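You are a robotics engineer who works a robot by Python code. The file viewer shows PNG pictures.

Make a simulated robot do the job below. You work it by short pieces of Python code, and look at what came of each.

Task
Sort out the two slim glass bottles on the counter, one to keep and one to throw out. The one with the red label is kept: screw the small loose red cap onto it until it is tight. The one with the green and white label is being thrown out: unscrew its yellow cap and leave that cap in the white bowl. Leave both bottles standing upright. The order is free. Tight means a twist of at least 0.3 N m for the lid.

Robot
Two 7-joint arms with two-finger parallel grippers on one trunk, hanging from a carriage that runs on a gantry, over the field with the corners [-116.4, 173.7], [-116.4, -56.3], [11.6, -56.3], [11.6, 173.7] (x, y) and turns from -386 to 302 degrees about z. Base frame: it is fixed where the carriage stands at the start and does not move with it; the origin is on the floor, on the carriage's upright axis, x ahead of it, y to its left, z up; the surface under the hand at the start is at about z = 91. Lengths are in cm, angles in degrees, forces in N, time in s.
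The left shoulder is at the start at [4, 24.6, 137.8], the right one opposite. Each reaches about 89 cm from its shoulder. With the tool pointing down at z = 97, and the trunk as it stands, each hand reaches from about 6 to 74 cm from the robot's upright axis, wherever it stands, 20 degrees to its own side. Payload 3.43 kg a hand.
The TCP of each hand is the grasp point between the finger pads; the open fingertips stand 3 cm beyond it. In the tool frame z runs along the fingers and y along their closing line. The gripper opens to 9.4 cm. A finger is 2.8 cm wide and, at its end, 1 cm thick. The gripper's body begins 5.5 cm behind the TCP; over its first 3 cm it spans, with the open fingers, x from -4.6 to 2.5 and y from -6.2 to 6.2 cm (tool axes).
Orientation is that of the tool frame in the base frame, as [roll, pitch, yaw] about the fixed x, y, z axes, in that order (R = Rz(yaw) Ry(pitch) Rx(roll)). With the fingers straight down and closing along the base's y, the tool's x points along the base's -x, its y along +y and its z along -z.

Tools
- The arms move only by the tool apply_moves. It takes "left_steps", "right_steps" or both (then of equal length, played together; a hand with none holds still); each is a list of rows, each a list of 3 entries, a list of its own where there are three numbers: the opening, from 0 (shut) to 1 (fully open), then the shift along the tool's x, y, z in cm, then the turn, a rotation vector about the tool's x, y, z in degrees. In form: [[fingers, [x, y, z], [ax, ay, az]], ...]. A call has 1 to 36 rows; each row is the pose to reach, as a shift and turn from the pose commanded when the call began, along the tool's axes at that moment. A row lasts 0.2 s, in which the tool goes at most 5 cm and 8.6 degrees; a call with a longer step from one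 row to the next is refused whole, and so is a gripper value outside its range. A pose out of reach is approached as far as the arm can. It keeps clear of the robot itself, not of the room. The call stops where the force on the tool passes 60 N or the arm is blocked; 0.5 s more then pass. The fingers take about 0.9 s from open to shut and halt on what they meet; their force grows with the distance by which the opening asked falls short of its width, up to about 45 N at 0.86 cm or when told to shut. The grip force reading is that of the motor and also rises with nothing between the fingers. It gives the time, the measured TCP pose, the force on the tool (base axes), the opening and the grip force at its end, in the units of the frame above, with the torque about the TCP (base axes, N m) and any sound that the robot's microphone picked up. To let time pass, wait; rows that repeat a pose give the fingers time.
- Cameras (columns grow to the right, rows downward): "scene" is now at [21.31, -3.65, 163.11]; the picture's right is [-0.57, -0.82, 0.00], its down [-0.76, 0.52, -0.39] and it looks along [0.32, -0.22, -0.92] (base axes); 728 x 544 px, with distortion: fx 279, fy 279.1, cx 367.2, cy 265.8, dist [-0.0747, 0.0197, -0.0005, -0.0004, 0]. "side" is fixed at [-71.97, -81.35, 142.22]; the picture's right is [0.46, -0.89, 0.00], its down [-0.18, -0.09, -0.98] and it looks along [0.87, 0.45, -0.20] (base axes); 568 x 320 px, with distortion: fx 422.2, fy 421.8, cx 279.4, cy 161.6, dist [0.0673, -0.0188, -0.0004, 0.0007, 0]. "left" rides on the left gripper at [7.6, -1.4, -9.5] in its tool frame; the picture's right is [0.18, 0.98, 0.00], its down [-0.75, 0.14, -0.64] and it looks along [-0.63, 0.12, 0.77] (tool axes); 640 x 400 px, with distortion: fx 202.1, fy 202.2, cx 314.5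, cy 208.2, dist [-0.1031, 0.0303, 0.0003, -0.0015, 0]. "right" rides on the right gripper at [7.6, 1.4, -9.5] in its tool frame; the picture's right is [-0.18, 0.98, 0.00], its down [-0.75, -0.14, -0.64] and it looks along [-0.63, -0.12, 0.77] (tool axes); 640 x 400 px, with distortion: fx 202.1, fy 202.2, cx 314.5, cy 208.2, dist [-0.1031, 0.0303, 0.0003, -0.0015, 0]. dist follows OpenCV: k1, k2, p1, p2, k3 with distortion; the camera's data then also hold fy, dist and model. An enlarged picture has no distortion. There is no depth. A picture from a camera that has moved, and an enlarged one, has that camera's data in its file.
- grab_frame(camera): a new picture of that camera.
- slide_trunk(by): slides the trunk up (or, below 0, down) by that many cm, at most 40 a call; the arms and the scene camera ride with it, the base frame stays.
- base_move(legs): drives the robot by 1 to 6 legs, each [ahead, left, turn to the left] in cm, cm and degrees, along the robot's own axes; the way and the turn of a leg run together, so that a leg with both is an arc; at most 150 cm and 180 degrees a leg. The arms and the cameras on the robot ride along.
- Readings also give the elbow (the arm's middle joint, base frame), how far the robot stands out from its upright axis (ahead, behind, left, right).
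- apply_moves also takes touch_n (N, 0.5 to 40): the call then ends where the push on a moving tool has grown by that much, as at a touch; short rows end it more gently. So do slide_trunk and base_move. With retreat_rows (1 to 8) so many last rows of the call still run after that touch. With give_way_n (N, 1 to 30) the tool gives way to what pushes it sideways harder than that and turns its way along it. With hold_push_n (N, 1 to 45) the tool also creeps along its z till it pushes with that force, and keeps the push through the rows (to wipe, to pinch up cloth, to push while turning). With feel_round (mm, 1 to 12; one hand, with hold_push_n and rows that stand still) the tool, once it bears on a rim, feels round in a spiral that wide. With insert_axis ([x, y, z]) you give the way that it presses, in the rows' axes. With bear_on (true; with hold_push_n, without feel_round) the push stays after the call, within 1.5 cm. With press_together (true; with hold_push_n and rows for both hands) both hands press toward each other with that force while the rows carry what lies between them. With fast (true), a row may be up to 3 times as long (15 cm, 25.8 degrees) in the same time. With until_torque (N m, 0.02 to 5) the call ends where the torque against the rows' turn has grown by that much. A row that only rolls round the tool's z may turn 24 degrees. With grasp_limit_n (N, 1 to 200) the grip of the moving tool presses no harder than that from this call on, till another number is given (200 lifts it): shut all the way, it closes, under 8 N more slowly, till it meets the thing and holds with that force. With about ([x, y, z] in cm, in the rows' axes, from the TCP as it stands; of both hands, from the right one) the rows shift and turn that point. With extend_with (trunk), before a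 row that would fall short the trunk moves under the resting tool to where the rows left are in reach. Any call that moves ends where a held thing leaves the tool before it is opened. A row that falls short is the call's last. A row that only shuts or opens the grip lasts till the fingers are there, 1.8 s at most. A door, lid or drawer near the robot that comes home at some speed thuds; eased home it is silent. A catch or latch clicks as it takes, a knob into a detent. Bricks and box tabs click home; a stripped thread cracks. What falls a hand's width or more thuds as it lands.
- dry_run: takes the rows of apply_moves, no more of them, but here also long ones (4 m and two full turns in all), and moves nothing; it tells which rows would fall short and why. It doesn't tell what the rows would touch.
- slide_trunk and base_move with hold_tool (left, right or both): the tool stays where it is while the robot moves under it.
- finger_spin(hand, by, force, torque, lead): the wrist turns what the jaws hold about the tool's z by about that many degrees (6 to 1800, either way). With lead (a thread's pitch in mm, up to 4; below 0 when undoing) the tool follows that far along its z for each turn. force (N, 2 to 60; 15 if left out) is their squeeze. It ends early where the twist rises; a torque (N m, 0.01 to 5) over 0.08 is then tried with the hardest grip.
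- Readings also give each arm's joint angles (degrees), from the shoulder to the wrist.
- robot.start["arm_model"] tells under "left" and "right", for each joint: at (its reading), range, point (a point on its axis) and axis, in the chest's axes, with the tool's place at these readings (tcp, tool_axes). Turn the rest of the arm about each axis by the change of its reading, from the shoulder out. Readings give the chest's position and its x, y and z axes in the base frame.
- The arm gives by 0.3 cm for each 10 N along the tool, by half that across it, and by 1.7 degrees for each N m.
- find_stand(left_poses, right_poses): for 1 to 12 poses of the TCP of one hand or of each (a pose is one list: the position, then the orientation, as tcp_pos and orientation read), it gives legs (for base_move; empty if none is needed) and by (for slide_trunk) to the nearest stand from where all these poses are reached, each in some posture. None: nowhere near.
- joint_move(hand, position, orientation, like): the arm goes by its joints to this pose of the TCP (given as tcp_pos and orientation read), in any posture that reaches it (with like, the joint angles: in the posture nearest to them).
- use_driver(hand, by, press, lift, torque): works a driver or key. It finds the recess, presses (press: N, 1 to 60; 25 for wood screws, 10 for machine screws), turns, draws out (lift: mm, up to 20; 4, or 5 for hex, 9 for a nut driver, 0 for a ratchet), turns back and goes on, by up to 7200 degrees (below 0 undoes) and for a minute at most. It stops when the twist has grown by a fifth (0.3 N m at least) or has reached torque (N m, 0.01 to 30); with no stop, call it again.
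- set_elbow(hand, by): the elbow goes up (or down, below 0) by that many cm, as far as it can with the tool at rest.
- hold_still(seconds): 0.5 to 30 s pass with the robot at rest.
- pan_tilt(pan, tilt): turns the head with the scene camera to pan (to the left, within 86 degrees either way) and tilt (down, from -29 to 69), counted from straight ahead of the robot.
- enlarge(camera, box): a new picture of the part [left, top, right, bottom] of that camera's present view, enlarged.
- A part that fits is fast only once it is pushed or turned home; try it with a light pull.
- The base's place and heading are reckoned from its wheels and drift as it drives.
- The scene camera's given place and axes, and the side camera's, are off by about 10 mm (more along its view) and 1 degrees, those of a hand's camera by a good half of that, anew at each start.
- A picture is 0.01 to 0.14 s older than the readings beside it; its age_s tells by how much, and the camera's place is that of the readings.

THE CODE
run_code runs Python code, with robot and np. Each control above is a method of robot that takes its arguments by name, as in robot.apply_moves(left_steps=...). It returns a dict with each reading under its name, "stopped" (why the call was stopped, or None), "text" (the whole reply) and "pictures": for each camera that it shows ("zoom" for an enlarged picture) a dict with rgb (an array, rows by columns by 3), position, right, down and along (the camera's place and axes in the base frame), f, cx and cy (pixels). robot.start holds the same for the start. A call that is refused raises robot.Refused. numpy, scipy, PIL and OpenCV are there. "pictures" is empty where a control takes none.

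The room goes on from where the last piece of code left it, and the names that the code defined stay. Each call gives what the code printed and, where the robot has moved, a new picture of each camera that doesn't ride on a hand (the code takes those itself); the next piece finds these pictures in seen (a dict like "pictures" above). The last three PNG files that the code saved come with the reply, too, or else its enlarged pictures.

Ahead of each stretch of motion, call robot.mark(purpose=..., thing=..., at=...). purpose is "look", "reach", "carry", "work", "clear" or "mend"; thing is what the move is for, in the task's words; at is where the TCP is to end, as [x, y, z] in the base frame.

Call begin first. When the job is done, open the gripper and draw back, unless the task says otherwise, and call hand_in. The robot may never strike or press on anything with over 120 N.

Request:
begin()

```text
The code runs in /workdir/runs/start0.
time_s: 0.0
left_tcp_pos: [54.04, 37.44, 135.87]
left_orientation: [-180.0, 0.1, 180.0]
left_contact_force: [0.1, 0.0, -0.1]
left_ft_torque: [0.01, 0.02, -0.01]
left_finger_gap: 9.41
left_grip_force: 0.2
left_joint angles: [134.2, -11.2, 121.7, 75.1, 83.7, 46.7, -143.9]
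left_elbow: [29.04, 20.62, 159.98]
right_tcp_pos: [35.29, -53.55, 134.04]
right_orientation: [180.0, 0.0, 180.0]
right_contact_force: [0.2, -0.3, -0.1]
right_ft_torque: [-0.01, 0.03, 0.02]
right_finger_gap: 9.37
right_grip_force: 0.0
right_joint angles: [3.8, 129.6, -1.1, 102.4, -83.6, 39.2, 102.9]
right_elbow: [5.65, -50.89, 159.47]
trunk travel left (down, up): [-61.1, 17.0]
robot x, y, heading: [0.37, 0.04, 0.4]
stands out: [59.5, 9.4, 47.1, 59.8]
chest position: [-0.07, 0.06, 137.84]
chest axes: [[1.0, 0.0, 0.0], [0.0, 1.0, 0.0], [0.0, 0.0, 1.0]]
head pan, tilt: [-34.5, 66.8]
at 0 s; pictures: scene, side
```

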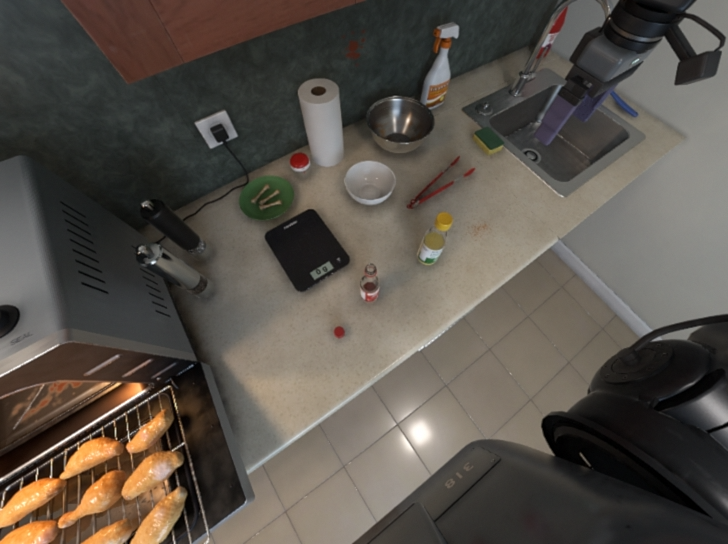

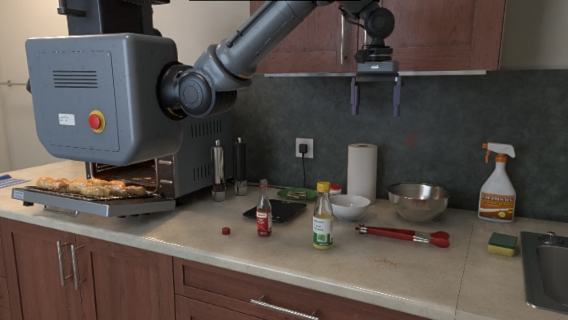

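```python
from PIL import Image
import cv2
print(robot.start.keys())
print(robot.start['arm_model'])
for k,p in robot.start['pictures'].items():
    print(k,{a:b for a,b in p.items() if a!='rgb'})
z1=robot.enlarge(camera='scene',box=[310,190,490,350])
z2=robot.enlarge(camera='side',box=[210,165,390,265])
def save(p,n): Image.fromarray(np.asarray(p['rgb']).astype(np.uint8)).save(n)
for z,n in ((z1,'a.png'),(z2,'b.png')):
    p=z['pictures']['zoom']; save(p,n); print({a:b for a,b in p.items() if a!='rgb'},p['rgb'].shape)
```

```text
dict_keys(['stopped', 'text', 'time_s', 'left_tcp_pos', 'left_orientation', 'left_contact_force', 'left_ft_torque', 'left_finger_gap', 'left_grip_force', 'left_joint angles', 'left_elbow', 'right_tcp_pos', 'right_orientation', 'right_contact_force', 'right_ft_torque', 'right_finger_gap', 'right_grip_force', 'right_joint angles', 'right_elbow', 'trunk travel left (down, up)', 'robot x, y, heading', 'stands out', 'chest position', 'chest axes', 'head pan, tilt', 'pictures', 'arm_model'])
{'left': {'at': [134.22, -11.25, 121.7, 75.06, 83.65, 46.72, -143.93], 'range': [[-66.0, 170.0], [-23.0, 147.0], [-147.0, 147.0], [2.0, 144.0], [-84.0, 84.0], [-115.0, 115.0], [-172.0, 172.0]], 'point': [[4.0, 17.32, 0.0], [4.0, 24.62, 0.0], [11.14, 22.64, 6.95], [29.33, 20.62, 22.36], [49.47, 40.75, 22.49], [54.07, 37.4, 17.13], [54.07, 37.4, 11.63]], 'axis': [[0.0, -1.0, 0.0], [-0.6974, 0.0, 0.7167], [-0.703, 0.1951, -0.684], [-0.5199, 0.5154, 0.6813], [-0.5541, 0.4036, -0.7281], [0.5888, 0.8083, 0.0], [-0.0001, 0.0, 1.0]], 'slides': [False, False, False, False, False, False, False], 'tcp': [54.07, 37.4, -1.87], 'tool_axes': [[-1.0, 0.0, -0.0001], [0.0, 1.0, 0.0], [0.0001, 0.0, -1.0]]}, 'right': {'at': [3.83, 129.6, -1.07, 102.4, -83.65, 39.23, 102.92], 'range':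 [[-66.0, 170.0], [-23.0, 147.0], [-147.0, 147.0], [2.0, 144.0], [-84.0, 84.0], [-115.0, 115.0], [-172.0, 172.0]], 'point': [[4.0, -17.32, 0.0], [4.0, -24.62, 0.0], [3.57, -32.45, 6.47], [5.68, -50.76, 21.71], [34.08, -48.77, 21.27], [35.19, -53.59, 15.22], [35.19, -53.59, 9.72]], 'axis': [[0.0, -1.0, 0.0], [-0.9978, 0.0, -0.0668], [-0.0426, -0.7705, 0.636], [-0.0328, 0.6373, 0.7699], [0.1728, -0.7551, 0.6324], [0.9747, 0.2234, 0.0004], [0.0003, 0.0001, -1.0]], 'slides': [False, False, False, False, False, False, False], 'tcp': [35.2, -53.58, -3.78], 'tool_axes': [[-1.0, 0.0002, -0.0003], [0.0002, 1.0, 0.0001], [0.0003, 0.0001, -1.0]]}}
scene {'position': array([ 21.31,  -3.65, 163.11]), 'right': array([-0.5671, -0.8237,  0.    ]), 'down': array([-0.7571,  0.5212, -0.3939]), 'along': array([ 0.3245, -0.2234, -0.9191]), 'f': 279.0, 'cx': 367.2, 'cy': 265.8, 'fy': 279.1, 'dist': array([-0.0747,  0.0197, -0.0005, -0.0004,  0.    ]), 'model': 'radial', 'age_s': 0.02}
right {'position': array([ 27.62, -52.15, 143.63]), 'right': array([0.1845, 0.9829, 0.0012]), 'down': array([ 0.7536, -0.1423,  0.6416]), 'along': array([ 0.6308, -0.1175, -0.767 ]), 'f': 202.1, 'cx': 314.5, 'cy': 208.2, 'fy': 202.2, 'dist': array([-0.1031,  0.0303,  0.0003, -0.0015,  0.    ]), 'model': 'radial', 'age_s': 0.038}
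left {'position': array([ 46.35,  36.08, 145.32]), 'right': array([-1.847e-01,  9.828e-01, -4.000e-04]), 'down': array([0.7541, 0.142 , 0.6412]), 'along': array([ 0.6302,  0.1181, -0.7674]), 'f': 202.1, 'cx': 314.5, 'cy': 208.2, 'fy': 202.2, 'dist': array([-0.1031,  0.0303,  0.0003, -0.0015,  0.    ]), 'model': 'radial', 'age_s': 0.018}
side {'position': array([-71.97, -81.35, 142.22]), 'right': array([ 0.4575, -0.8892,  0.    ]), 'down': array([-0.1798, -0.0925, -0.9793]), 'along': array([ 0.8709,  0.448 , -0.2022]), 'f': 422.2, 'cx': 279.4, 'cy': 161.6, 'fy': 421.8, 'dist': array([ 0.0673, -0.0188, -0.0004,  0.0007,  0.    ]), 'model': 'radial', 'age_s': 0.041}
{'position': array([ 21.31,  -3.65, 163.11]), 'right': array([-0.5671, -0.8237,  0.    ]), 'down': array([-0.7571,  0.5212, -0.3939]), 'along': array([ 0.3245, -0.2234, -0.9191]), 'f': 927.2, 'cx': 251.4, 'cy': 256.6, 'age_s': 0.02} (543, 728, 3)
{'position': array([-71.97, -81.35, 142.22]), 'right': array([ 0.4575, -0.8892,  0.    ]), 'down': array([-0.1798, -0.0925, -0.9793]), 'along': array([ 0.8709,  0.448 , -0.2022]), 'f': 1337.4, 'cx': 219.4, 'cy': -9.3, 'age_s': 0.041} (319, 568, 3)
at 0 s; pictures: a.png, b.png
```

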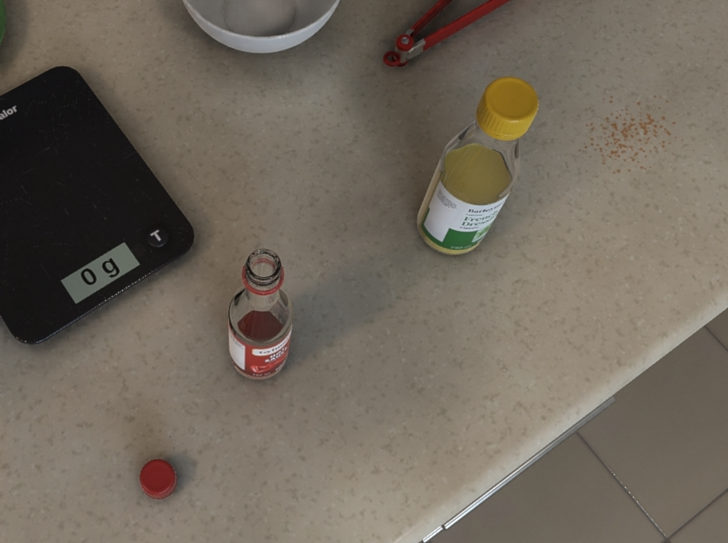

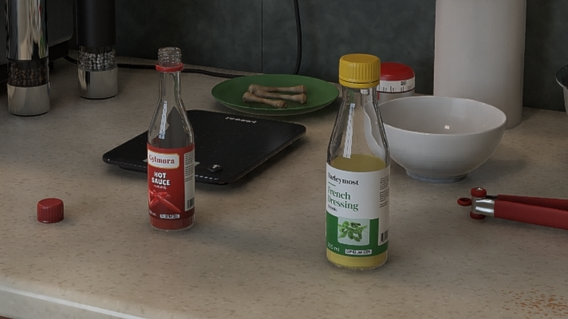

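```python
def meta(p): return {a:b for a,b in p.items() if a!='rgb'}
def ray(p,u,v):
    f=p['f']; fy=p.get('fy',f)
    if 'dist' in p and p['dist'] is not None:
        K=np.array([[f,0,p['cx']],[0,fy,p['cy']],[0,0,1.]])
        x,y=cv2.undistortPointsIter(np.array([[[u,v]]],float),K,np.array(p['dist'],float),None,None,(3,100,1e-9))[0,0]
    else: x,y=(u-p['cx'])/f,(v-p['cy'])/fy
    d=np.array(p['along'])+x*np.array(p['right'])+y*np.array(p['down'])
    return np.array(p['position'],float),d/np.linalg.norm(d)
def onz(p,u,v,z):
    o,d=ray(p,u,v); return o+d*(z-o[2])/d[2]
def tri(*rs):
    A=np.zeros((3,3));b=np.zeros(3)
    for o,d in rs:
        M=np.eye(3)-np.outer(d,d);A+=M;b+=M@o
    x=np.linalg.solve(A,b)
    return x,[float(np.linalg.norm(np.cross(x-o,d))) for o,d in rs]
def proj(p,X):
    X=np.atleast_2d(np.array(X,float))-np.array(p['position'])
    c=np.stack([X@np.array(p['right']),X@np.array(p['down']),X@np.array(p['along'])],1)
    f=p['f']; fy=p.get('fy',f)
    K=np.array([[f,0,p['cx']],[0,fy,p['cy']],[0,0,1.]])
    d=np.array(p['dist'],float) if 'dist' in p and p['dist'] is not None else np.zeros(5)
    return cv2.projectPoints(c,np.zeros(3),np.zeros(3),K,d)[0][:,0]
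def zoom(cam,box,n=None):
    p=robot.enlarge(camera=cam,box=[int(round(b)) for b in box])['pictures']['zoom']
    if n: save(p,n)
    return p
Z1=z1['pictures']['zoom'];Z2=z2['pictures']['zoom']
print('cap top',tri(ray(Z1,157,476),ray(Z2,50,203)))
print('red mouth',tri(ray(Z1,263,264),ray(Z2,169.5,50)))
print('yellow top',tri(ray(Z1,512,98),ray(Z2,359.5,59)))
print('red base',onz(Z2,172,222,91),'green base',onz(Z2,357,259,91))
S1=zoom('scene',[320,250,410,350],'a.png')
S2=zoom('side',[210,170,300,245],'b.png')
l=robot.start['pictures']['left'];r=robot.start['pictures']['right']
Image.fromarray(np.vstack([l['rgb'],r['rgb']]).astype(np.uint8)).save('c.png')
```

```text
cap top (array([35.90510789, -5.36575706, 92.72602248]), [0.7494156534598643, 0.7494156534598551])
red mouth (array([ 39.87497049, -17.57462687, 109.39909124]), [0.6532046334100771, 0.6532046334100825])
yellow top (array([ 39.82207668, -37.77051061, 110.76856132]), [0.6455088013240391, 0.6455088013240236])
red base [ 41.56051002 -17.45486371  91.        ] green base [ 41.33677347 -37.92920956  91.        ]
at 0 s; pictures: a.png, b.png, c.png
```

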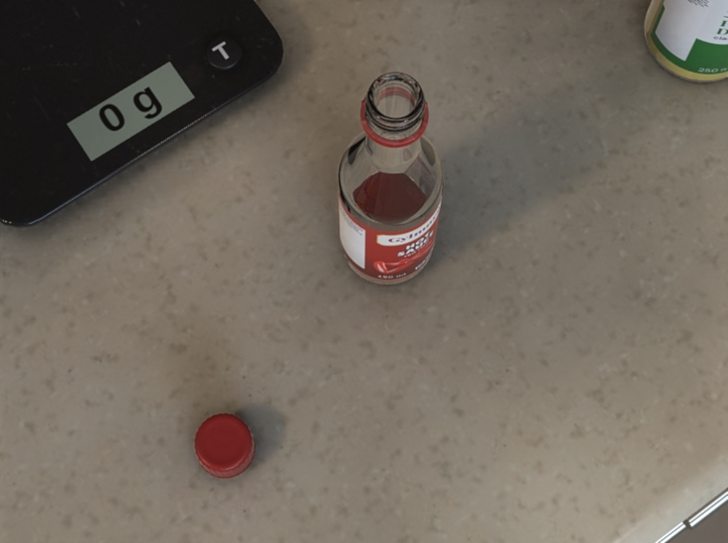

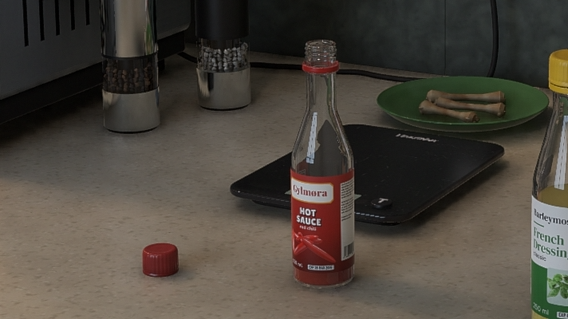

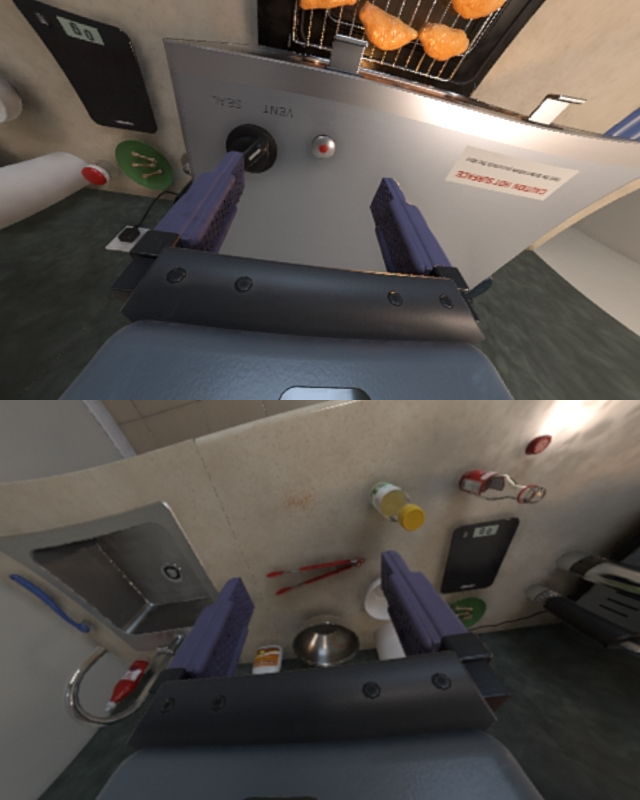

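```python
SC=robot.start['pictures']['scene'];SD=robot.start['pictures']['side']
print('edge',onz(SC,250,470,91),onz(SC,420,345,91),onz(SC,555,240,91),onz(SC,686,137,91))
print('back',onz(SC,255,175,91),onz(SC,480,65,91))
print('bowl',tri(ray(SC,370,181),ray(Z2,443,114)))
print('cab corner',tri(ray(SC,127,82),ray(SD,250,73)))
print('door corner',tri(ray(SC,250,500),ray(SD,108,203)))
print('tongs',onz(SC,409,207,92),onz(SC,472,172,92),onz(SC,458,158,92))
print('scale',onz(SC,350,260,92.5),onz(SC,300,292,92.5))
print('towel top',tri(ray(SC,319,91),ray(SD,362,146)))
H1=zoom('side',[290,0,470,125],'a.png')
H2=zoom('scene',[510,0,728,160],'b.png')
H3=zoom('side',[0,0,300,225],'c.png')
```

```text
edge [20.88381648 28.20430633 91.        ] [ 21.26337191 -19.82457402  91.        ] [ 21.4713275  -72.87719933  91.        ] [  21.50358462 -152.63814393   91.        ]
back [95.16497231 -9.0152209  91.        ] [  97.05138322 -115.31396361   91.        ]
bowl (array([ 67.41653427, -36.87431295,  97.5705269 ]), [1.1513489386428108, 1.1513489386428308])
cab corner (array([ 65.42561166,   1.64253194, 142.60180357]), [0.0884417832354157, 0.08844178323541822])
door corner (array([ 16.94249557,  24.87420909, 102.75345694]), [0.3223104455496443, 0.3223104455496335])
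tongs [ 55.29105061 -42.59956469  92.        ] [ 54.54255462 -68.65889177  92.        ] [ 61.7143673  -68.92994362  92.        ]
scale [ 50.39419189 -17.86958181  92.5       ] [50.1292583  -1.79485097 92.5       ]
towel top (array([ 89.31417808, -34.63203726, 114.08548231]), [0.5205064384170257, 0.5205064384170468])
at 0 s; pictures: a.png, b.png, c.png
```

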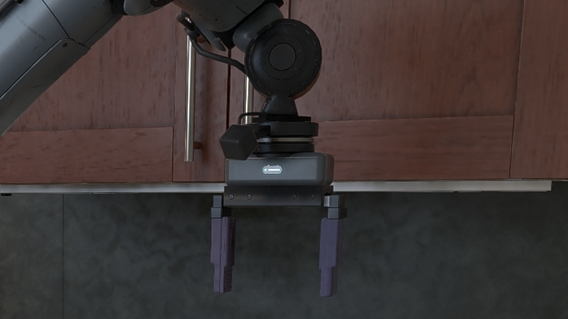

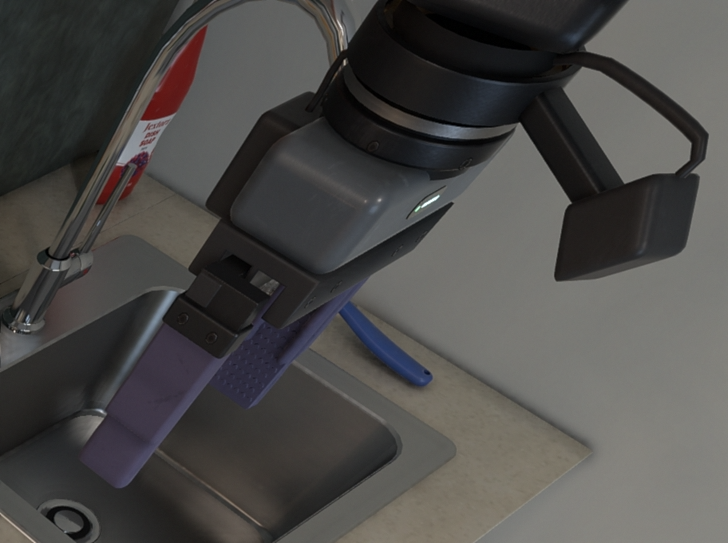

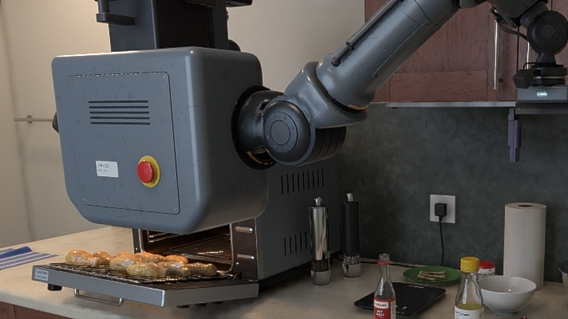

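```python
from scipy.spatial.transform import Rotation as Rot, Slerp
from scipy.optimize import least_squares
np.set_printoptions(precision=2,suppress=True,linewidth=160)
AM=robot.start['arm_model']
def fk(h,q,chest=np.array([-0.07,0.06,137.84])):
    m=AM[h];R=np.eye(3);t=np.zeros(3);pts=[]
    for i in range(7):
        a=np.array(m['axis'][i]);a=a/np.linalg.norm(a);p=np.array(m['point'][i])
        pts.append(R@p+t+chest)
        Ri=Rot.from_rotvec(a*np.radians(q[i]-m['at'][i])).as_matrix()
        t=R@(p-Ri@p)+t;R=R@Ri
    return R@np.array(m['tcp'])+t+chest,R@np.array(m['tool_axes']).T,np.array(pts)
def ik(h,P,Rt,q0,chest=np.array([-0.07,0.06,137.84]),w=0.002,mid=0.0):
    rg=np.array(AM[h]['range']);q0=np.clip(np.array(q0,float),rg[:,0]+.01,rg[:,1]-.01)
    def res(q):
        p,R,_=fk(h,q,chest)
        return np.r_[p-P,20*Rot.from_matrix(R@Rt.T).as_rotvec(),w*(q-q0),mid*((q-rg.mean(1))/(rg[:,1]-rg[:,0])*2)**3]
    s=least_squares(res,q0,bounds=(rg[:,0],rg[:,1]))
    return s.x,np.linalg.norm(s.fun[:6])
def Rrpy(o): return Rot.from_euler('xyz',o,degrees=True).as_matrix()
def rpy(R): return Rot.from_matrix(R).as_euler('xyz',degrees=True)
def Rside(az,tilt):
    a,t=np.radians([az,tilt]);z=np.array([np.cos(a)*np.cos(t),np.sin(a)*np.cos(t),-np.sin(t)])
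    x=np.array([np.cos(a)*np.sin(t),np.sin(a)*np.sin(t),np.cos(t)]);return np.stack([x,np.cross(z,x),z],1)
def Rdown(azx):
    a=np.radians(azx);x=np.array([np.cos(a),np.sin(a),0]);z=np.array([0,0,-1.]);return np.stack([x,np.cross(z,x),z],1)
LC=robot.start['pictures']['left'];RC=robot.start['pictures']['right']
print('knob',tri(ray(SC,2,320),ray(LC,252,148)))
print('oven top front right corner',tri(ray(SC,70,343),ray(LC,164,40)))
print('mill',tri(ray(SC,146,254),ray(SD,218,143)),tri(ray(SC,149,207),ray(SD,239,140)))
print('yellow, right cam',tri(ray(Z1,512,98),ray(Z2,359.5,59),ray(RC,413,118)),tri(ray(Z1,512,98),ray(RC,413,118)))
print('red cap',tri(ray(Z1,157,476),ray(RC,540,45)),tri(ray(Z2,50,203),ray(RC,540,45)))
qL0=robot.start['left_joint angles'];qR0=robot.start['right_joint angles']
rng=np.random.default_rng(0)
for chest in ([0,0,137.8],[0,0,130],[0,-12,132]):
  chest=np.array(chest,float);print('chest',chest)
  for nm,P,az in (('red',[40,-17.5,98.5],-45),('green',[40,-37.8,98.5],-45)):
    sols=[]
    for k in range(6):
        rg=np.array(AM['left']['range']);q0=qL0 if k==0 else rng.uniform(rg[:,0],rg[:,1])
        q,e=ik('left',np.array(P),Rside(az,10),q0,chest,w=0,mid=0.1)
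        if e<0.1 and not any(np.abs(q-s).max()<8 for s in sols): sols.append(q);print(' ',nm,k,q,fk('left',q,chest)[2][3])
  for nm,P in (('cap',[36,-5.4,94.3]),('red',[40,-17.5,111]),('green',[40,-37.8,111]),('bowl',[67,-37,95])):
    q,e=ik('right',np.array(P),Rdown(180),qR0,chest,w=0,mid=0.1);print('  R',nm,q,round(e,2),fk('right',q,chest)[2][3])
```

```text
knob (array([ 54.24,  32.06, 128.84]), [0.011234776057722716, 0.011234776057734474])
oven top front right corner (array([ 47.18,  25.87, 127.84]), [0.4438520835295188, 0.44385208352950944])
mill (array([ 66.33,  18.87, 114.84]), [1.0523482455090867, 1.0523482455091053]) (array([ 77.26,  15.35, 114.8 ]), [0.6596597986249684, 0.65965979862497])
yellow, right cam (array([ 39.55, -37.94, 110.67]), [0.667507591125528, 0.7255953398964202, 0.4195215550620532]) (array([ 39.66, -37.76, 109.66]), [0.13505271072646438, 0.13505271072647854])
red cap (array([35.42, -4.81, 91.5 ]), [0.25470297904821515, 0.25470297904821754]) (array([34.88, -6.89, 93.56]), [0.11034201573443186, 0.11034201573442703])
chest [  0.    0.  137.8]
  red 1 [  37.33   12.45 -104.06   93.03   44.26  -25.58 -143.83] [ 23.85  28.96 110.51]
  red 4 [-14.65  -8.97 -36.08  96.    -7.89 -11.72 164.06] [ -1.95  17.52 105.06]
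  R cap [-66.   147.    34.99 128.94 -26.55  -6.86 170.65] 12.63 [ 31.89 -41.57 147.41]
  R red [-66.   143.15  60.12 122.56 -67.24   8.41 172.  ] 0.17 [ 30.89 -42.77 148.06]
  R green [-38.38 125.61  20.72 120.22 -56.66  12.45 142.17] 0.0 [ 19.1  -51.52 152.15]
  R bowl [-66.   147.    17.45  82.55 -19.1   17.19 145.41] 11.02 [ 31.64 -42.28 146.84]
chest [  0.   0. 130.]
  red 1 [  45.69   13.96 -105.3   105.33   45.3   -37.09 -144.81] [ 27.47  29.87 105.93]
  red 3 [-13.65  -8.04 -40.94 107.74  -3.14 -23.56 165.56] [-1.56 17.86 97.12]
  green 3 [  45.22  -20.48 -104.65   65.73   36.12  -37.82 -131.88] [ 25.22   9.94 107.83]
  R cap [-66.   147.    45.46 128.79 -37.17  -2.34 172.  ] 8.73 [ 31.96 -41.2  140.04]
  R red [-63.11 140.1   72.46 123.41 -78.86  17.11 172.  ] 0.01 [ 29.32 -44.06 141.77]
  R green [-25.38 127.87  19.31 121.43 -62.02  22.67 142.03] 0.0 [ 15.93 -50.73 148.26]
  R bowl [-66.   147.    25.33  76.21 -30.62  24.34 140.42] 6.92 [ 31.77 -41.95 139.27]
chest [  0. -12. 132.]
  red 5 [  36.81   35.17  -97.69  116.74   38.72  -24.66 -147.38] [ 21.32  29.6  108.15]
  green 3 [  45.16   -0.29 -106.6    88.94   43.98  -37.54 -139.71] [ 27.38   9.46 107.49]
  R cap [-66.   147.    46.57 130.46 -26.79  -3.94 172.  ] 17.48 [ 31.96 -53.17 142.09]
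  R red [-66.   147.    72.33 120.07 -65.67  16.38 172.  ] 5.47 [ 31.83 -52.57 143.34]
  R green [-42.95 136.06  41.2  126.29 -61.27  18.63 162.9 ] 0.0 [ 23.32 -58.65 149.3 ]
  R bowl [-66.   147.    32.84  87.11 -29.99  15.27 147.9 ] 10.34 [ 31.87 -53.65 141.53]
at 0 s; pictures: none, as the robot has not moved
```

```python
import time
def rod(a,th):
    K=np.array([[0,-a[2],a[1]],[a[2],0,-a[0]],[-a[1],a[0],0]]);return np.eye(3)+np.sin(th)*K+(1-np.cos(th))*K@K
PRE={h:(np.array([np.array(a)/np.linalg.norm(a) for a in AM[h]['axis']]),np.array(AM[h]['point']),np.array(AM[h]['at']),np.array(AM[h]['range'])) for h in AM}
def fkj(h,q,chest):
    A,Pn,at,rg=PRE[h];R=np.eye(3);t=np.zeros(3);pts=np.zeros((7,3));ax=np.zeros((7,3))
    for i in range(7):
        pts[i]=R@Pn[i]+t+chest;ax[i]=R@A[i]
        Ri=rod(A[i],np.radians(q[i]-at[i]));t=R@(Pn[i]-Ri@Pn[i])+t;R=R@Ri
    p=R@np.array(AM[h]['tcp'])+t+chest
    return p,R@np.array(AM[h]['tool_axes']).T,pts,ax
def ikz(h,P,z,q0,chest,mid=0.3):
    rg=PRE[h][3][:6];q0=np.clip(np.array(q0[:6],float),rg[:,0]+.01,rg[:,1]-.01);c=rg.mean(1);hw=(rg[:,1]-rg[:,0])/2
    def res(q):
        p,R,_,_=fkj(h,np.r_[q,0],chest);return np.r_[p-P,20*(R[:,2]-z),mid*((q-c)/hw)**3]
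    def jac(q):
        p,R,pts,ax=fkj(h,np.r_[q,0],chest)
        return np.vstack([np.cross(ax[:6],p-pts[:6]).T*np.pi/180,20*np.cross(ax[:6],R[:,2]).T*np.pi/180,np.diag(3*mid*((q-c)/hw)**2/hw)])
    s=least_squares(res,q0,jac,bounds=(rg[:,0],rg[:,1]),max_nfev=150)
    return s.x,np.linalg.norm(s.fun[:6])
def allsol(h,P,z,chest,n=8,xref=np.array([-1.,0,0])):
    out=[];rg=PRE[h][3]
    for k in range(n):
        q0=(qL0 if h=='left' else qR0) if k==0 else rng.uniform(rg[:,0],rg[:,1])
        q,e=ikz(h,np.array(P,float),z,q0,chest)
        if e<0.15 and not any(np.abs(q-s[0][:6]).max()<15 for s in out):
            p,R,pts,ax=fkj(h,np.r_[q,0],chest)
            q7=np.degrees(np.arctan2(np.cross(R[:,0],xref)@ax[6],R[:,0]@xref))
            out.append((np.r_[q,q7],pts[3],k))
    return out
t=time.time()
dn=np.array([0,0,-1.])
for chest in ([0,0,137.8],[0,-12,142],[0,-35,142]):
  chest=np.array(chest,float);print('chest',chest)
  ch,hh,az=('right','left',-45) if chest[1]>-20 else ('left','right',45)
  for nm,P in (('cap',[36,-5.4,94.3]),('red',[40,-17.5,111]),('green',[40,-37.8,111]),('bowl',[66,-37,96])):
    for s in allsol(ch,P,dn,chest): print('  ',ch,nm,s[0].round(),s[1].round(),s[2])
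  for nm,P in (('red',[40,-17.5,98.5]),('green',[40,-37.8,98.5])):
    for s in allsol(hh,P,Rside(az,10)[:,2],chest,xref=Rside(az,10)[:,0]): print('  ',hh,nm,s[0].round(),s[1].round(),s[2])
print(time.time()-t)
```

```text
chest [  0.    0.  137.8]
   right cap [  86.   15. -118.  107.  -63.  -12. -180.] [ 37. -31. 134.] 1
   right red [-59. 147.  51. 123. -59.  11. 174.] [ 31. -41. 151.] 0
   right red [ 115.   36. -121.  123.  -66.    9.  173.] [ 31. -42. 149.] 1
   right green [-38. 127.  19. 120. -55.  13. 143.] [ 19. -51. 153.] 0
   right green [ 118.   68. -125.  118.  -78.    5.  137.] [ 18. -55. 143.] 4
   right bowl [  83.   14. -144.   25.  -51.   44.  121.] [ 37. -31. 131.] 1
   right bowl [ 52.   5.   6.  35.  38. -87. -45.] [ 33. -28. 120.] 2
   right bowl [ 53.  14.   6.  32. -44. -85.  29.] [ 32. -33. 121.] 3
   left red [  13.   11.  -74.   95.   25.  -15. -165.] [ 13.  28. 105.] 1
chest [  0. -12. 142.]
   right cap [  10.   -5.  -51.   91.   21. -102.   30.] [ 12. -31. 109.] 1
   right cap [  76.   -4. -114.   84.  -66.  -11.  179.] [ 36. -31. 133.] 5
   right red [ 108.   15. -119.  112.  -62.    7. -175.] [ 36. -43. 151.] 1
   right green [-57. 139.  37. 123. -52.   6. 162.] [ 28. -57. 155.] 0
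   right green [ 108.   50. -122.  122.  -69.    1.  158.] [ 27. -61. 148.] 1
   right bowl [ 51.   6.  -4.  31. -39. -80.  37.] [ 32. -40. 123.] 1
   right bowl [  78.   -2.  145.   22.   48.   42. -134.] [ 37. -37. 133.] 2
   right bowl [  79.    3. -146.   24.  -47.   42.  134.] [ 37. -37. 133.] 3
   left red [   5.   27.  -64.  101.   17.   -5. -161.] [  8.  25. 111.] 2
   left green [  18.   -3.  -81.   73.   30.  -10. -160.] [ 15.   8. 110.] 1
chest [  0. -35. 142.]
   left cap [ -11.    8.   -3.  113.   30. -104.  -25.] [  1.  -6. 108.] 2
   left cap [  68.   58. -103.  110.  -63.  -22.  139.] [ 23.  17. 134.] 3
   left red [ 108.   36. -121.  120.  -65.    3.  171.] [ 32.   7. 149.] 3
   left red [-66. 147.  51. 121. -58.   5. 173.] [ 32.   6. 152.] 5
   left green [ 107.    2. -116.  102.  -62.   11. -171.] [ 37. -12. 150.] 4
   right red [  12.   10.  -74.   87.   25.   -9. -163.] [ 12. -62. 109.] 0
   right green [   3.   39.  -61.  106.   16.    0. -155.] [  7. -79. 114.] 0
2.0757670402526855
at 0 s; pictures: none, as the robot has not moved
```

```python
BOX={'oven':([46,25,91],[96,80,130]),'door':([16,24,97],[47,80,104]),'rack':([20,27,100],[47,78,112]),'cab':([61.5,-85,141],[97,2,220]),
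'counter':([21,-152,0],[97,150,91]),'mills':([62,11,91],[81,23,116]),'red':([37.5,-20,91],[42.5,-15,109.5]),'green':([37,-41,91],[43,-35,111]),'towel':([83,-41,91],[96,-28,115])}
def bd(p,b): 
    return np.linalg.norm(np.maximum(0,np.maximum(np.array(b[0])-p,p-np.array(b[1]))),axis=-1)
def spheres(h,q,chest):
    p,R,pts,ax=fkj(h,np.array(q,float),chest);S=[]
    for a,b,r in ((pts[1],pts[3],6.),(pts[3],pts[4],5.),(pts[4],pts[5],5.)):
        for s in np.linspace(0,1,6): S.append(np.r_[a+(b-a)*s,r])
    for loc,r in (([0,0,-14],4),([-1,3.5,-9],4),([-1,-3.5,-9],4),([8.5,1.4*(1 if h=='right' else -1),-11],3),([0,5.2,2],1.4),([0,-5.2,2],1.4),([0,5.2,-2],1.5),([0,-5.2,-2],1.5)):
        S.append(np.r_[p+R@np.array(loc),r])
    return np.array(S)
def clear(h,q,chest):
    S=spheres(h,q,chest);d={k:(bd(S[:,:3],b)-S[:,3]).min() for k,b in BOX.items()};k=min(d,key=d.get);return k,round(d[k],1)
def showpath(h,qa,qb,chest,n=11):
    qa=np.array(qa,float);qb=np.array(qb,float)
    pa=fkj(h,qa,chest)[0];pb=fkj(h,qb,chest)[0];u=(pb-pa)/np.linalg.norm(pb-pa)
    for s in np.linspace(0,1,n):
        q=qa+(qb-qa)*s;p,R,pts,_=fkj(h,q,chest)
        print('   ',round(s,1),p.round(),'z',R[:,2],'elb',pts[3].round(),'off',round(np.linalg.norm(np.cross(p-pa,u))),clear(h,q,chest))
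chest=np.array([0,-20,137.8])
for nm,P in (('cap',[36,-5.4,94.3]),('red',[40,-17.5,111]),('green',[40,-37.8,111]),('bowl',[66,-37,96])):
    for s in allsol('right',P,dn,chest,12): print('  R',nm,s[0].round(),s[1].round(),s[2])
for az in (-25,-45):
  for nm,P in (('red',[40,-17.5,98.5]),('green',[40,-37.8,98.5])):
    for back in (0,10):
      Rt=Rside(az,10)
      for s in allsol('left',np.array(P)-back*Rt[:,2],Rt[:,2],chest,12,xref=Rt[:,0]):
        print('  L',az,nm,back,s[0].round(),s[1].round(),clear('left',s[0],chest))
        if back and az==-45: showpath('left',qL0,s[0],chest)
```

```text
R cap [  80.  -17. -112.   74.  -69.   -4. -178.] [ 35. -32. 131.] 1
  R cap [  16.  -15.  -55.   83.   20. -105.   37.] [ 15. -34. 107.] 2
  R red [ 113.    3. -116.  105.  -61.   16. -169.] [ 36. -43. 150.] 3
  R green [-58. 147.  50. 124. -58.  11. 174.] [ 30. -61. 152.] 0
  R green [ 115.   37. -122.  123.  -66.    9.  173.] [ 31. -63. 149.] 4
  R bowl [ 54.   0.  -5.  32. -51. -84.  54.] [ 33. -44. 121.] 1
  R bowl [  82.  -11.  135.   23.   59.   38. -117.] [ 37. -41. 131.] 11
  L -25 red 0 [  -4.   29.  -61.  113.   37.  -12. -169.] [  3.  19. 107.] ('red', np.float64(0.5))
  L -25 red 10 [ -15.   40.  -65.  125.   46.   -6. -174.] [ -2.  24. 111.] ('red', np.float64(4.7))
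  L -25 green 0 [   5.   -2.  -73.   87.   48.  -13. -178.] [  8.   1. 104.] ('green', np.float64(-0.3))
  L -25 green 0 [  81.  -23. -145.   92.   -1.  -89.  -38.] [ 34. -10. 130.] ('green', np.float64(-0.3))
  L -25 green 10 [-12.   5. -71. 104.  47.  -7. 169.] [ -2.   4. 104.] ('green', np.float64(4.2))
  L -45 red 0 [   5.   41.  -61.  114.   16.   -6. -154.] [  8.  25. 111.] ('red', np.float64(1.1))
  L -45 red 10 [  -0.   58.  -68.  125.   27.   -0. -154.] [  5.  32. 118.] ('door', np.float64(5.2))
    0.0 [ 54.  17. 136.] z [-0. -0. -1.] elb [ 29.   1. 160.] off 0 ('oven', np.float64(3.2))
    0.1 [ 47.  34. 129.] z [-0.14  0.15 -0.98] elb [ 34.   5. 155.] off 19 ('oven', np.float64(-1.4))
    0.2 [ 35.  47. 129.] z [-0.36  0.35 -0.87] elb [ 36.   9. 148.] off 36 ('oven', np.float64(3.4))
    0.3 [ 23.  55. 137.] z [-0.6   0.53 -0.6 ] elb [ 37.  13. 141.] off 48 ('oven', np.float64(12.9))
    0.4 [ 17.  55. 150.] z [-0.75  0.64 -0.16] elb [ 36.  16. 135.] off 53 ('oven', np.float64(8.2))
    0.5 [ 20.  49. 164.] z [-0.7   0.61  0.36] elb [ 33.  19. 128.] off 48 ('oven', np.float64(8.0))
    0.6 [ 32.  37. 170.] z [-0.4   0.44  0.8 ] elb [ 29.  22. 123.] off 36 ('rack', np.float64(6.1))
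    0.7 [ 47.  22. 164.] z [0.08 0.16 0.98] elb [ 24.  25. 119.] off 22 ('rack', np.float64(1.3))
    0.8 [ 56.   7. 145.] z [ 0.55 -0.18  0.82] elb [ 18.  27. 116.] off 14 ('rack', np.float64(-1.1))
    0.9 [ 52.  -4. 121.] z [ 0.8  -0.48  0.36] elb [ 11.  30. 116.] off 11 ('rack', np.float64(1.1))
    1.0 [ 33. -11. 100.] z [ 0.7  -0.7  -0.17] elb [  5.  32. 118.] off 0 ('door', np.float64(5.2))
  L -45 red 10 [ 165.  127.  131.  125.   16.    1. -157.] [  0.  30. 116.] ('red', np.float64(5.3))
    0.0 [ 54.  17. 136.] z [-0. -0. -1.] elb [ 29.   1. 160.] off 0 ('oven', np.float64(3.2))
    0.1 [ 52.  26. 133.] z [ 0.13 -0.18 -0.97] elb [ 28.   9. 161.] off 9 ('oven', np.float64(-1.1))
    0.2 [ 48.  33. 129.] z [ 0.28 -0.3  -0.91] elb [ 26.  17. 161.] off 18 ('oven', np.float64(-1.4))
    0.3 [ 44.  38. 123.] z [ 0.42 -0.37 -0.83] elb [ 22.  24. 159.] off 26 ('oven', np.float64(-1.5))
    0.4 [ 40.  39. 115.] z [ 0.53 -0.41 -0.74] elb [ 18.  30. 156.] off 32 ('rack', np.float64(-1.4))
    0.5 [ 36.  37. 107.] z [ 0.61 -0.42 -0.67] elb [ 14.  35. 151.] off 35 ('rack', np.float64(-4.0))
    0.6 [ 33.  31. 100.] z [ 0.67 -0.45 -0.6 ] elb [ 10.  38. 144.] off 34 ('rack', np.float64(-5.0))
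    0.7 [31. 22. 95.] z [ 0.7  -0.49 -0.52] elb [  6.  39. 137.] off 30 ('door', np.float64(-4.0))
    0.8 [31. 12. 93.] z [ 0.71 -0.55 -0.44] elb [  3.  38. 130.] off 22 ('door', np.float64(-4.2))
    0.9 [32.  0. 95.] z [ 0.71 -0.63 -0.32] elb [  1.  35. 123.] off 12 ('counter', np.float64(1.1))
    1.0 [ 33. -11. 100.] z [ 0.7  -0.7  -0.17] elb [  0.  30. 116.] off 0 ('red', np.float64(5.3))
  L -45 green 0 [  14.   11.  -74.   95.   25.  -15. -164.] [ 13.   8. 105.] ('green', np.float64(0.5))
  L -45 green 10 [   1.   23.  -71.  113.   26.  -15. -173.] [  6.  15. 105.] ('red', np.float64(4.6))
    0.0 [ 54.  17. 136.] z [-0. -0. -1.] elb [ 29.   1. 160.] off 0 ('oven', np.float64(3.2))
    0.1 [ 49.  32. 131.] z [-0.1   0.2  -0.98] elb [ 34.   3. 155.] off 15 ('oven', np.float64(-1.4))
    0.2 [ 42.  44. 131.] z [-0.25  0.45 -0.86] elb [ 36.   5. 148.] off 26 ('oven', np.float64(0.1))
    0.3 [ 35.  51. 138.] z [-0.4   0.71 -0.59] elb [ 38.   7. 142.] off 33 ('oven', np.float64(7.8))
    0.4 [ 34.  52. 149.] z [-0.45  0.88 -0.17] elb [ 38.   8. 135.] off 32 ('oven', np.float64(11.5))
    0.5 [ 39.  46. 159.] z [-0.32  0.9   0.29] elb [ 36.   9. 128.] off 26 ('oven', np.float64(9.2))
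    0.6 [ 50.  34. 161.] z [0.   0.75 0.66] elb [ 33.  10. 121.] off 17 ('oven', np.float64(9.4))
    0.7 [ 60.  17. 154.] z [0.43 0.45 0.78] elb [ 28.  11. 115.] off 15 ('cab', np.float64(4.2))
    0.8 [ 64.  -2. 138.] z [0.78 0.05 0.62] elb [ 22.  12. 110.] off 19 ('cab', np.float64(0.2))
    0.9 [ 55. -19. 117.] z [ 0.9  -0.36  0.24] elb [ 14.  14. 107.] off 15 ('red', np.float64(-1.0))
    1.0 [ 33. -31. 100.] z [ 0.7  -0.7  -0.17] elb [  6.  15. 105.] off 0 ('red', np.float64(4.6))
  L -45 green 10 [  79.  -23. -145.  106.  -84. -106.   39.] [ 33. -10. 130.] ('red', np.float64(4.6))
    0.0 [ 54.  17. 136.] z [-0. -0. -1.] elb [ 29.   1. 160.] off 0 ('oven', np.float64(3.2))
    0.1 [ 53.  36. 144.] z [ 0.24  0.45 -0.86] elb [ 31.   0. 159.] off 8 ('oven', np.float64(10.5))
    0.2 [ 46.  46. 164.] z [ 0.27  0.89 -0.36] elb [ 31.  -0. 157.] off 22 ('cab', np.float64(23.6))
    0.3 [ 36.  39. 189.] z [0.15 0.92 0.37] elb [ 32.  -2. 155.] off 44 ('cab', np.float64(23.1))
    0.4 [ 29.  13. 204.] z [0.08 0.41 0.91] elb [ 33.  -4. 153.] off 68 ('cab', np.float64(22.3))
    0.5 [ 27. -20. 202.] z [ 0.15 -0.31  0.94] elb [ 34.  -6. 150.] off 80 ('cab', np.float64(21.5))
    0.6 [ 29. -46. 181.] z [ 0.34 -0.79  0.51] elb [ 34.  -8. 146.] off 76 ('cab', np.float64(21.0))
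    0.7 [ 33. -56. 152.] z [ 0.57 -0.82  0.02] elb [ 35.  -9. 142.] off 57 ('cab', np.float64(20.8))
    0.8 [ 35. -52. 127.] z [ 0.76 -0.62 -0.2 ] elb [ 35. -10. 138.] off 34 ('green', np.float64(13.0))
    0.9 [ 35. -42. 110.] z [ 0.82 -0.55 -0.17] elb [ 34. -11. 133.] off 15 ('green', np.float64(-1.4))
    1.0 [ 33. -31. 100.] z [ 0.7  -0.7  -0.17] elb [ 33. -10. 130.] off 0 ('red', np.float64(4.6))
at 0 s; pictures: none, as the robot has not moved
```

```python
def rows_from(P0,R0,poses):
    out=[]
    for g,P,R in poses:
        out.append([float(g),[float(v) for v in R0.T@(np.array(P,float)-P0)],[float(v) for v in np.degrees(Rot.from_matrix(R0.T@R).as_rotvec())]])
    return out
PL=np.array(robot.start['left_tcp_pos']);RL=Rrpy(robot.start['left_orientation'])
PR=np.array(robot.start['right_tcp_pos']);RR=Rrpy(robot.start['right_orientation'])
def fam(h,P,z,chest,q0,xref):
    q,e=ikz(h,np.array(P,float),z,q0,chest,mid=0.15)
    p,R,pts,ax=fkj(h,np.r_[q,0],chest)
    q7=np.degrees(np.arctan2(np.cross(R[:,0],xref)@ax[6],R[:,0]@xref))
    return np.r_[q,q7].round(),round(e,2),pts[3].round()
for chest in ([0,-20,137.8],[8,-20,137.8],[8,-30,137.8],[8,-40,137.8],[8,-30,130]):
    chest=np.array(chest,float);print(chest)
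    for az in (-20,-45):
        Rt=Rside(az,10)
        for nm,P in (('red',[40,-17.5,98.5]),('green',[40,-37.8,98.5])):
            print('  hold',az,nm,*fam('left',P,Rt[:,2],chest,[150,100,130,100,20,0],Rt[:,0]))
for chest in ([0,-40,137.8],[0,-50,137.8],[5,-55,145]):
    chest=np.array(chest,float);print(chest)
    for nm,P in (('cap',[36,-5.4,94.3]),('red',[40,-17.5,111]),('green',[40,-37.8,111]),('bowl',[66,-37,96])):
        print('  Lcap',nm,*fam('left',P,dn,chest,qL0,np.array([-1.,0,0])))
r=robot.dry_run(right_steps=rows_from(PR,RR,[(1,[40,-37.8+10,111],Rdown(180)),(1,[40,-17.5+10,111],Rdown(180)),(1,[36,-5.4+10,94.3],Rdown(180))]))
print(r)
```

```text
[  0.  -20.  137.8]
  hold -20 red [ 170.  147.  125.  118.   32.  -11. -168.] 3.65 [  1.  21. 108.]
  hold -20 green [ 170.  147.  121.  121.   19.  -10. -168.] 18.9 [  0.  21. 108.]
  hold -45 red [ 170.  147.  139.  114.    0.   -5. -163.] 0.53 [  1.  21. 108.]
  hold -45 green [ 170.  147.  126.  120.    6.   -8. -168.] 16.41 [  1.  21. 108.]
[  8.  -20.  137.8]
  hold -20 red [ 170.  147.  109.  119.   51.   -7. -175.] 1.34 [  8.  21. 108.]
  hold -20 green [ 170.  147.  112.  122.   26.   -9. -173.] 16.22 [  8.  21. 108.]
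  hold -45 red [ 168.  139.  125.  121.   16.   -3. -166.] 0.0 [  8.  25. 111.]
  hold -45 green [ 170.  147.  118.  121.   11.   -8. -172.] 12.79 [  8.  21. 108.]
[  8.  -30.  137.8]
  hold -20 red [ 160.  136.  121.  124.   46.   -3. -168.] 0.0 [  5.  16. 113.]
  hold -20 green [ 170.  147.  111.  121.   36.   -9. -174.] 8.51 [  8.  11. 108.]
  hold -45 red [ 163.  123.  131.  123.   19.    7. -155.] 0.0 [  8.  22. 118.]
  hold -45 green [ 170.  147.  120.  119.   14.   -8. -171.] 4.21 [  8.  11. 108.]
[  8.  -40.  137.8]
  hold -20 red [ 156.  120.  127.  124.   48.    2. -152.] 0.0 [  6.  13. 120.]
  hold -20 green [ 170.  147.  109.  119.   50.   -7. -175.] 1.54 [  8.   1. 108.]
  hold -45 red [ 159.  108.  132.  119.   27.   18. -143.] 0.0 [ 10.  16. 125.]
  hold -45 green [ 168.  139.  124.  121.   17.   -3. -166.] 0.0 [  8.   5. 111.]
[  8. -30. 130.]
  hold -20 red [ 159.  133.  123.  138.   47.  -11. -175.] 0.0 [  4.  18. 106.]
  hold -20 green [ 170.  147.  111.  130.   38.  -13. -180.] 8.18 [  8.  11. 100.]
  hold -45 red [ 162.  115.  134.  136.   20.   -2. -153.] 0.0 [  9.  24. 114.]
  hold -45 green [ 170.  147.  122.  130.   14.  -16. -173.] 3.7 [  8.  11. 100.]
[  0.  -40.  137.8]
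  Lcap cap [105. -15. 145. 117.  38.  -7. 179.] 0.0 [ 37. -23. 144.]
  Lcap red [ 132.  -23.  147.  122.   52.   16. -173.] 4.85 [ 30. -27. 157.]
  Lcap green [ 110.  -23.  147.   74.   84.   32. -129.] 16.16 [ 35. -27. 146.]
  Lcap bowl [  79.  -19.  147.   16.   47.   50. -115.] 1.16 [ 36. -25. 129.]
[  0.  -50.  137.8]
  Lcap cap [ 96.  -7. 130. 108.  51.  -6. 173.] 0.0 [ 38. -27. 139.]
  Lcap red [134. -19. 147. 125.  37.  15. 179.] 0.0 [ 29. -35. 158.]
  Lcap green [ 126.  -23.  147.  113.   67.   18. -164.] 10.91 [ 31. -37. 154.]
  Lcap bowl [  82.  -13.  142.   22.   54.   44. -118.] 0.0 [ 37. -31. 131.]
[  5. -55. 145.]
  Lcap cap [ 79.  -1. 125.  99.  56. -16. 174.] 0.0 [ 42. -28. 137.]
  Lcap red [120. -13. 140. 126.  40.   2. 169.] 0.0 [ 39. -36. 159.]
  Lcap green [ 119.  -23.  147.  127.   58.   -1. -180.] 8.28 [ 38. -42. 158.]
  Lcap bowl [  73.  -21.  106.   36.   64.    8. -109.] 0.0 [ 40. -40. 135.]
{'stopped': None, 'text': 'right hand would fall short: row 2, 3 (row 2: joint 1, 7 at its end (1 is at the shoulder); short by 9.8 cm and 0.0 degrees; another posture of the arm reaches the last pose; with extend_with the robot looks for a place from which the rows are in reach)', 'right hand would fall short': 'row 2, 3 (row 2: joint 1, 7 at its end (1 is at the shoulder); short by 9.8 cm and 0.0 degrees; another posture of the arm reaches the last pose; with extend_with the robot looks for a place from which the rows are in reach)', 'pictures': {}}
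at 0 s; pictures: scene, side
```

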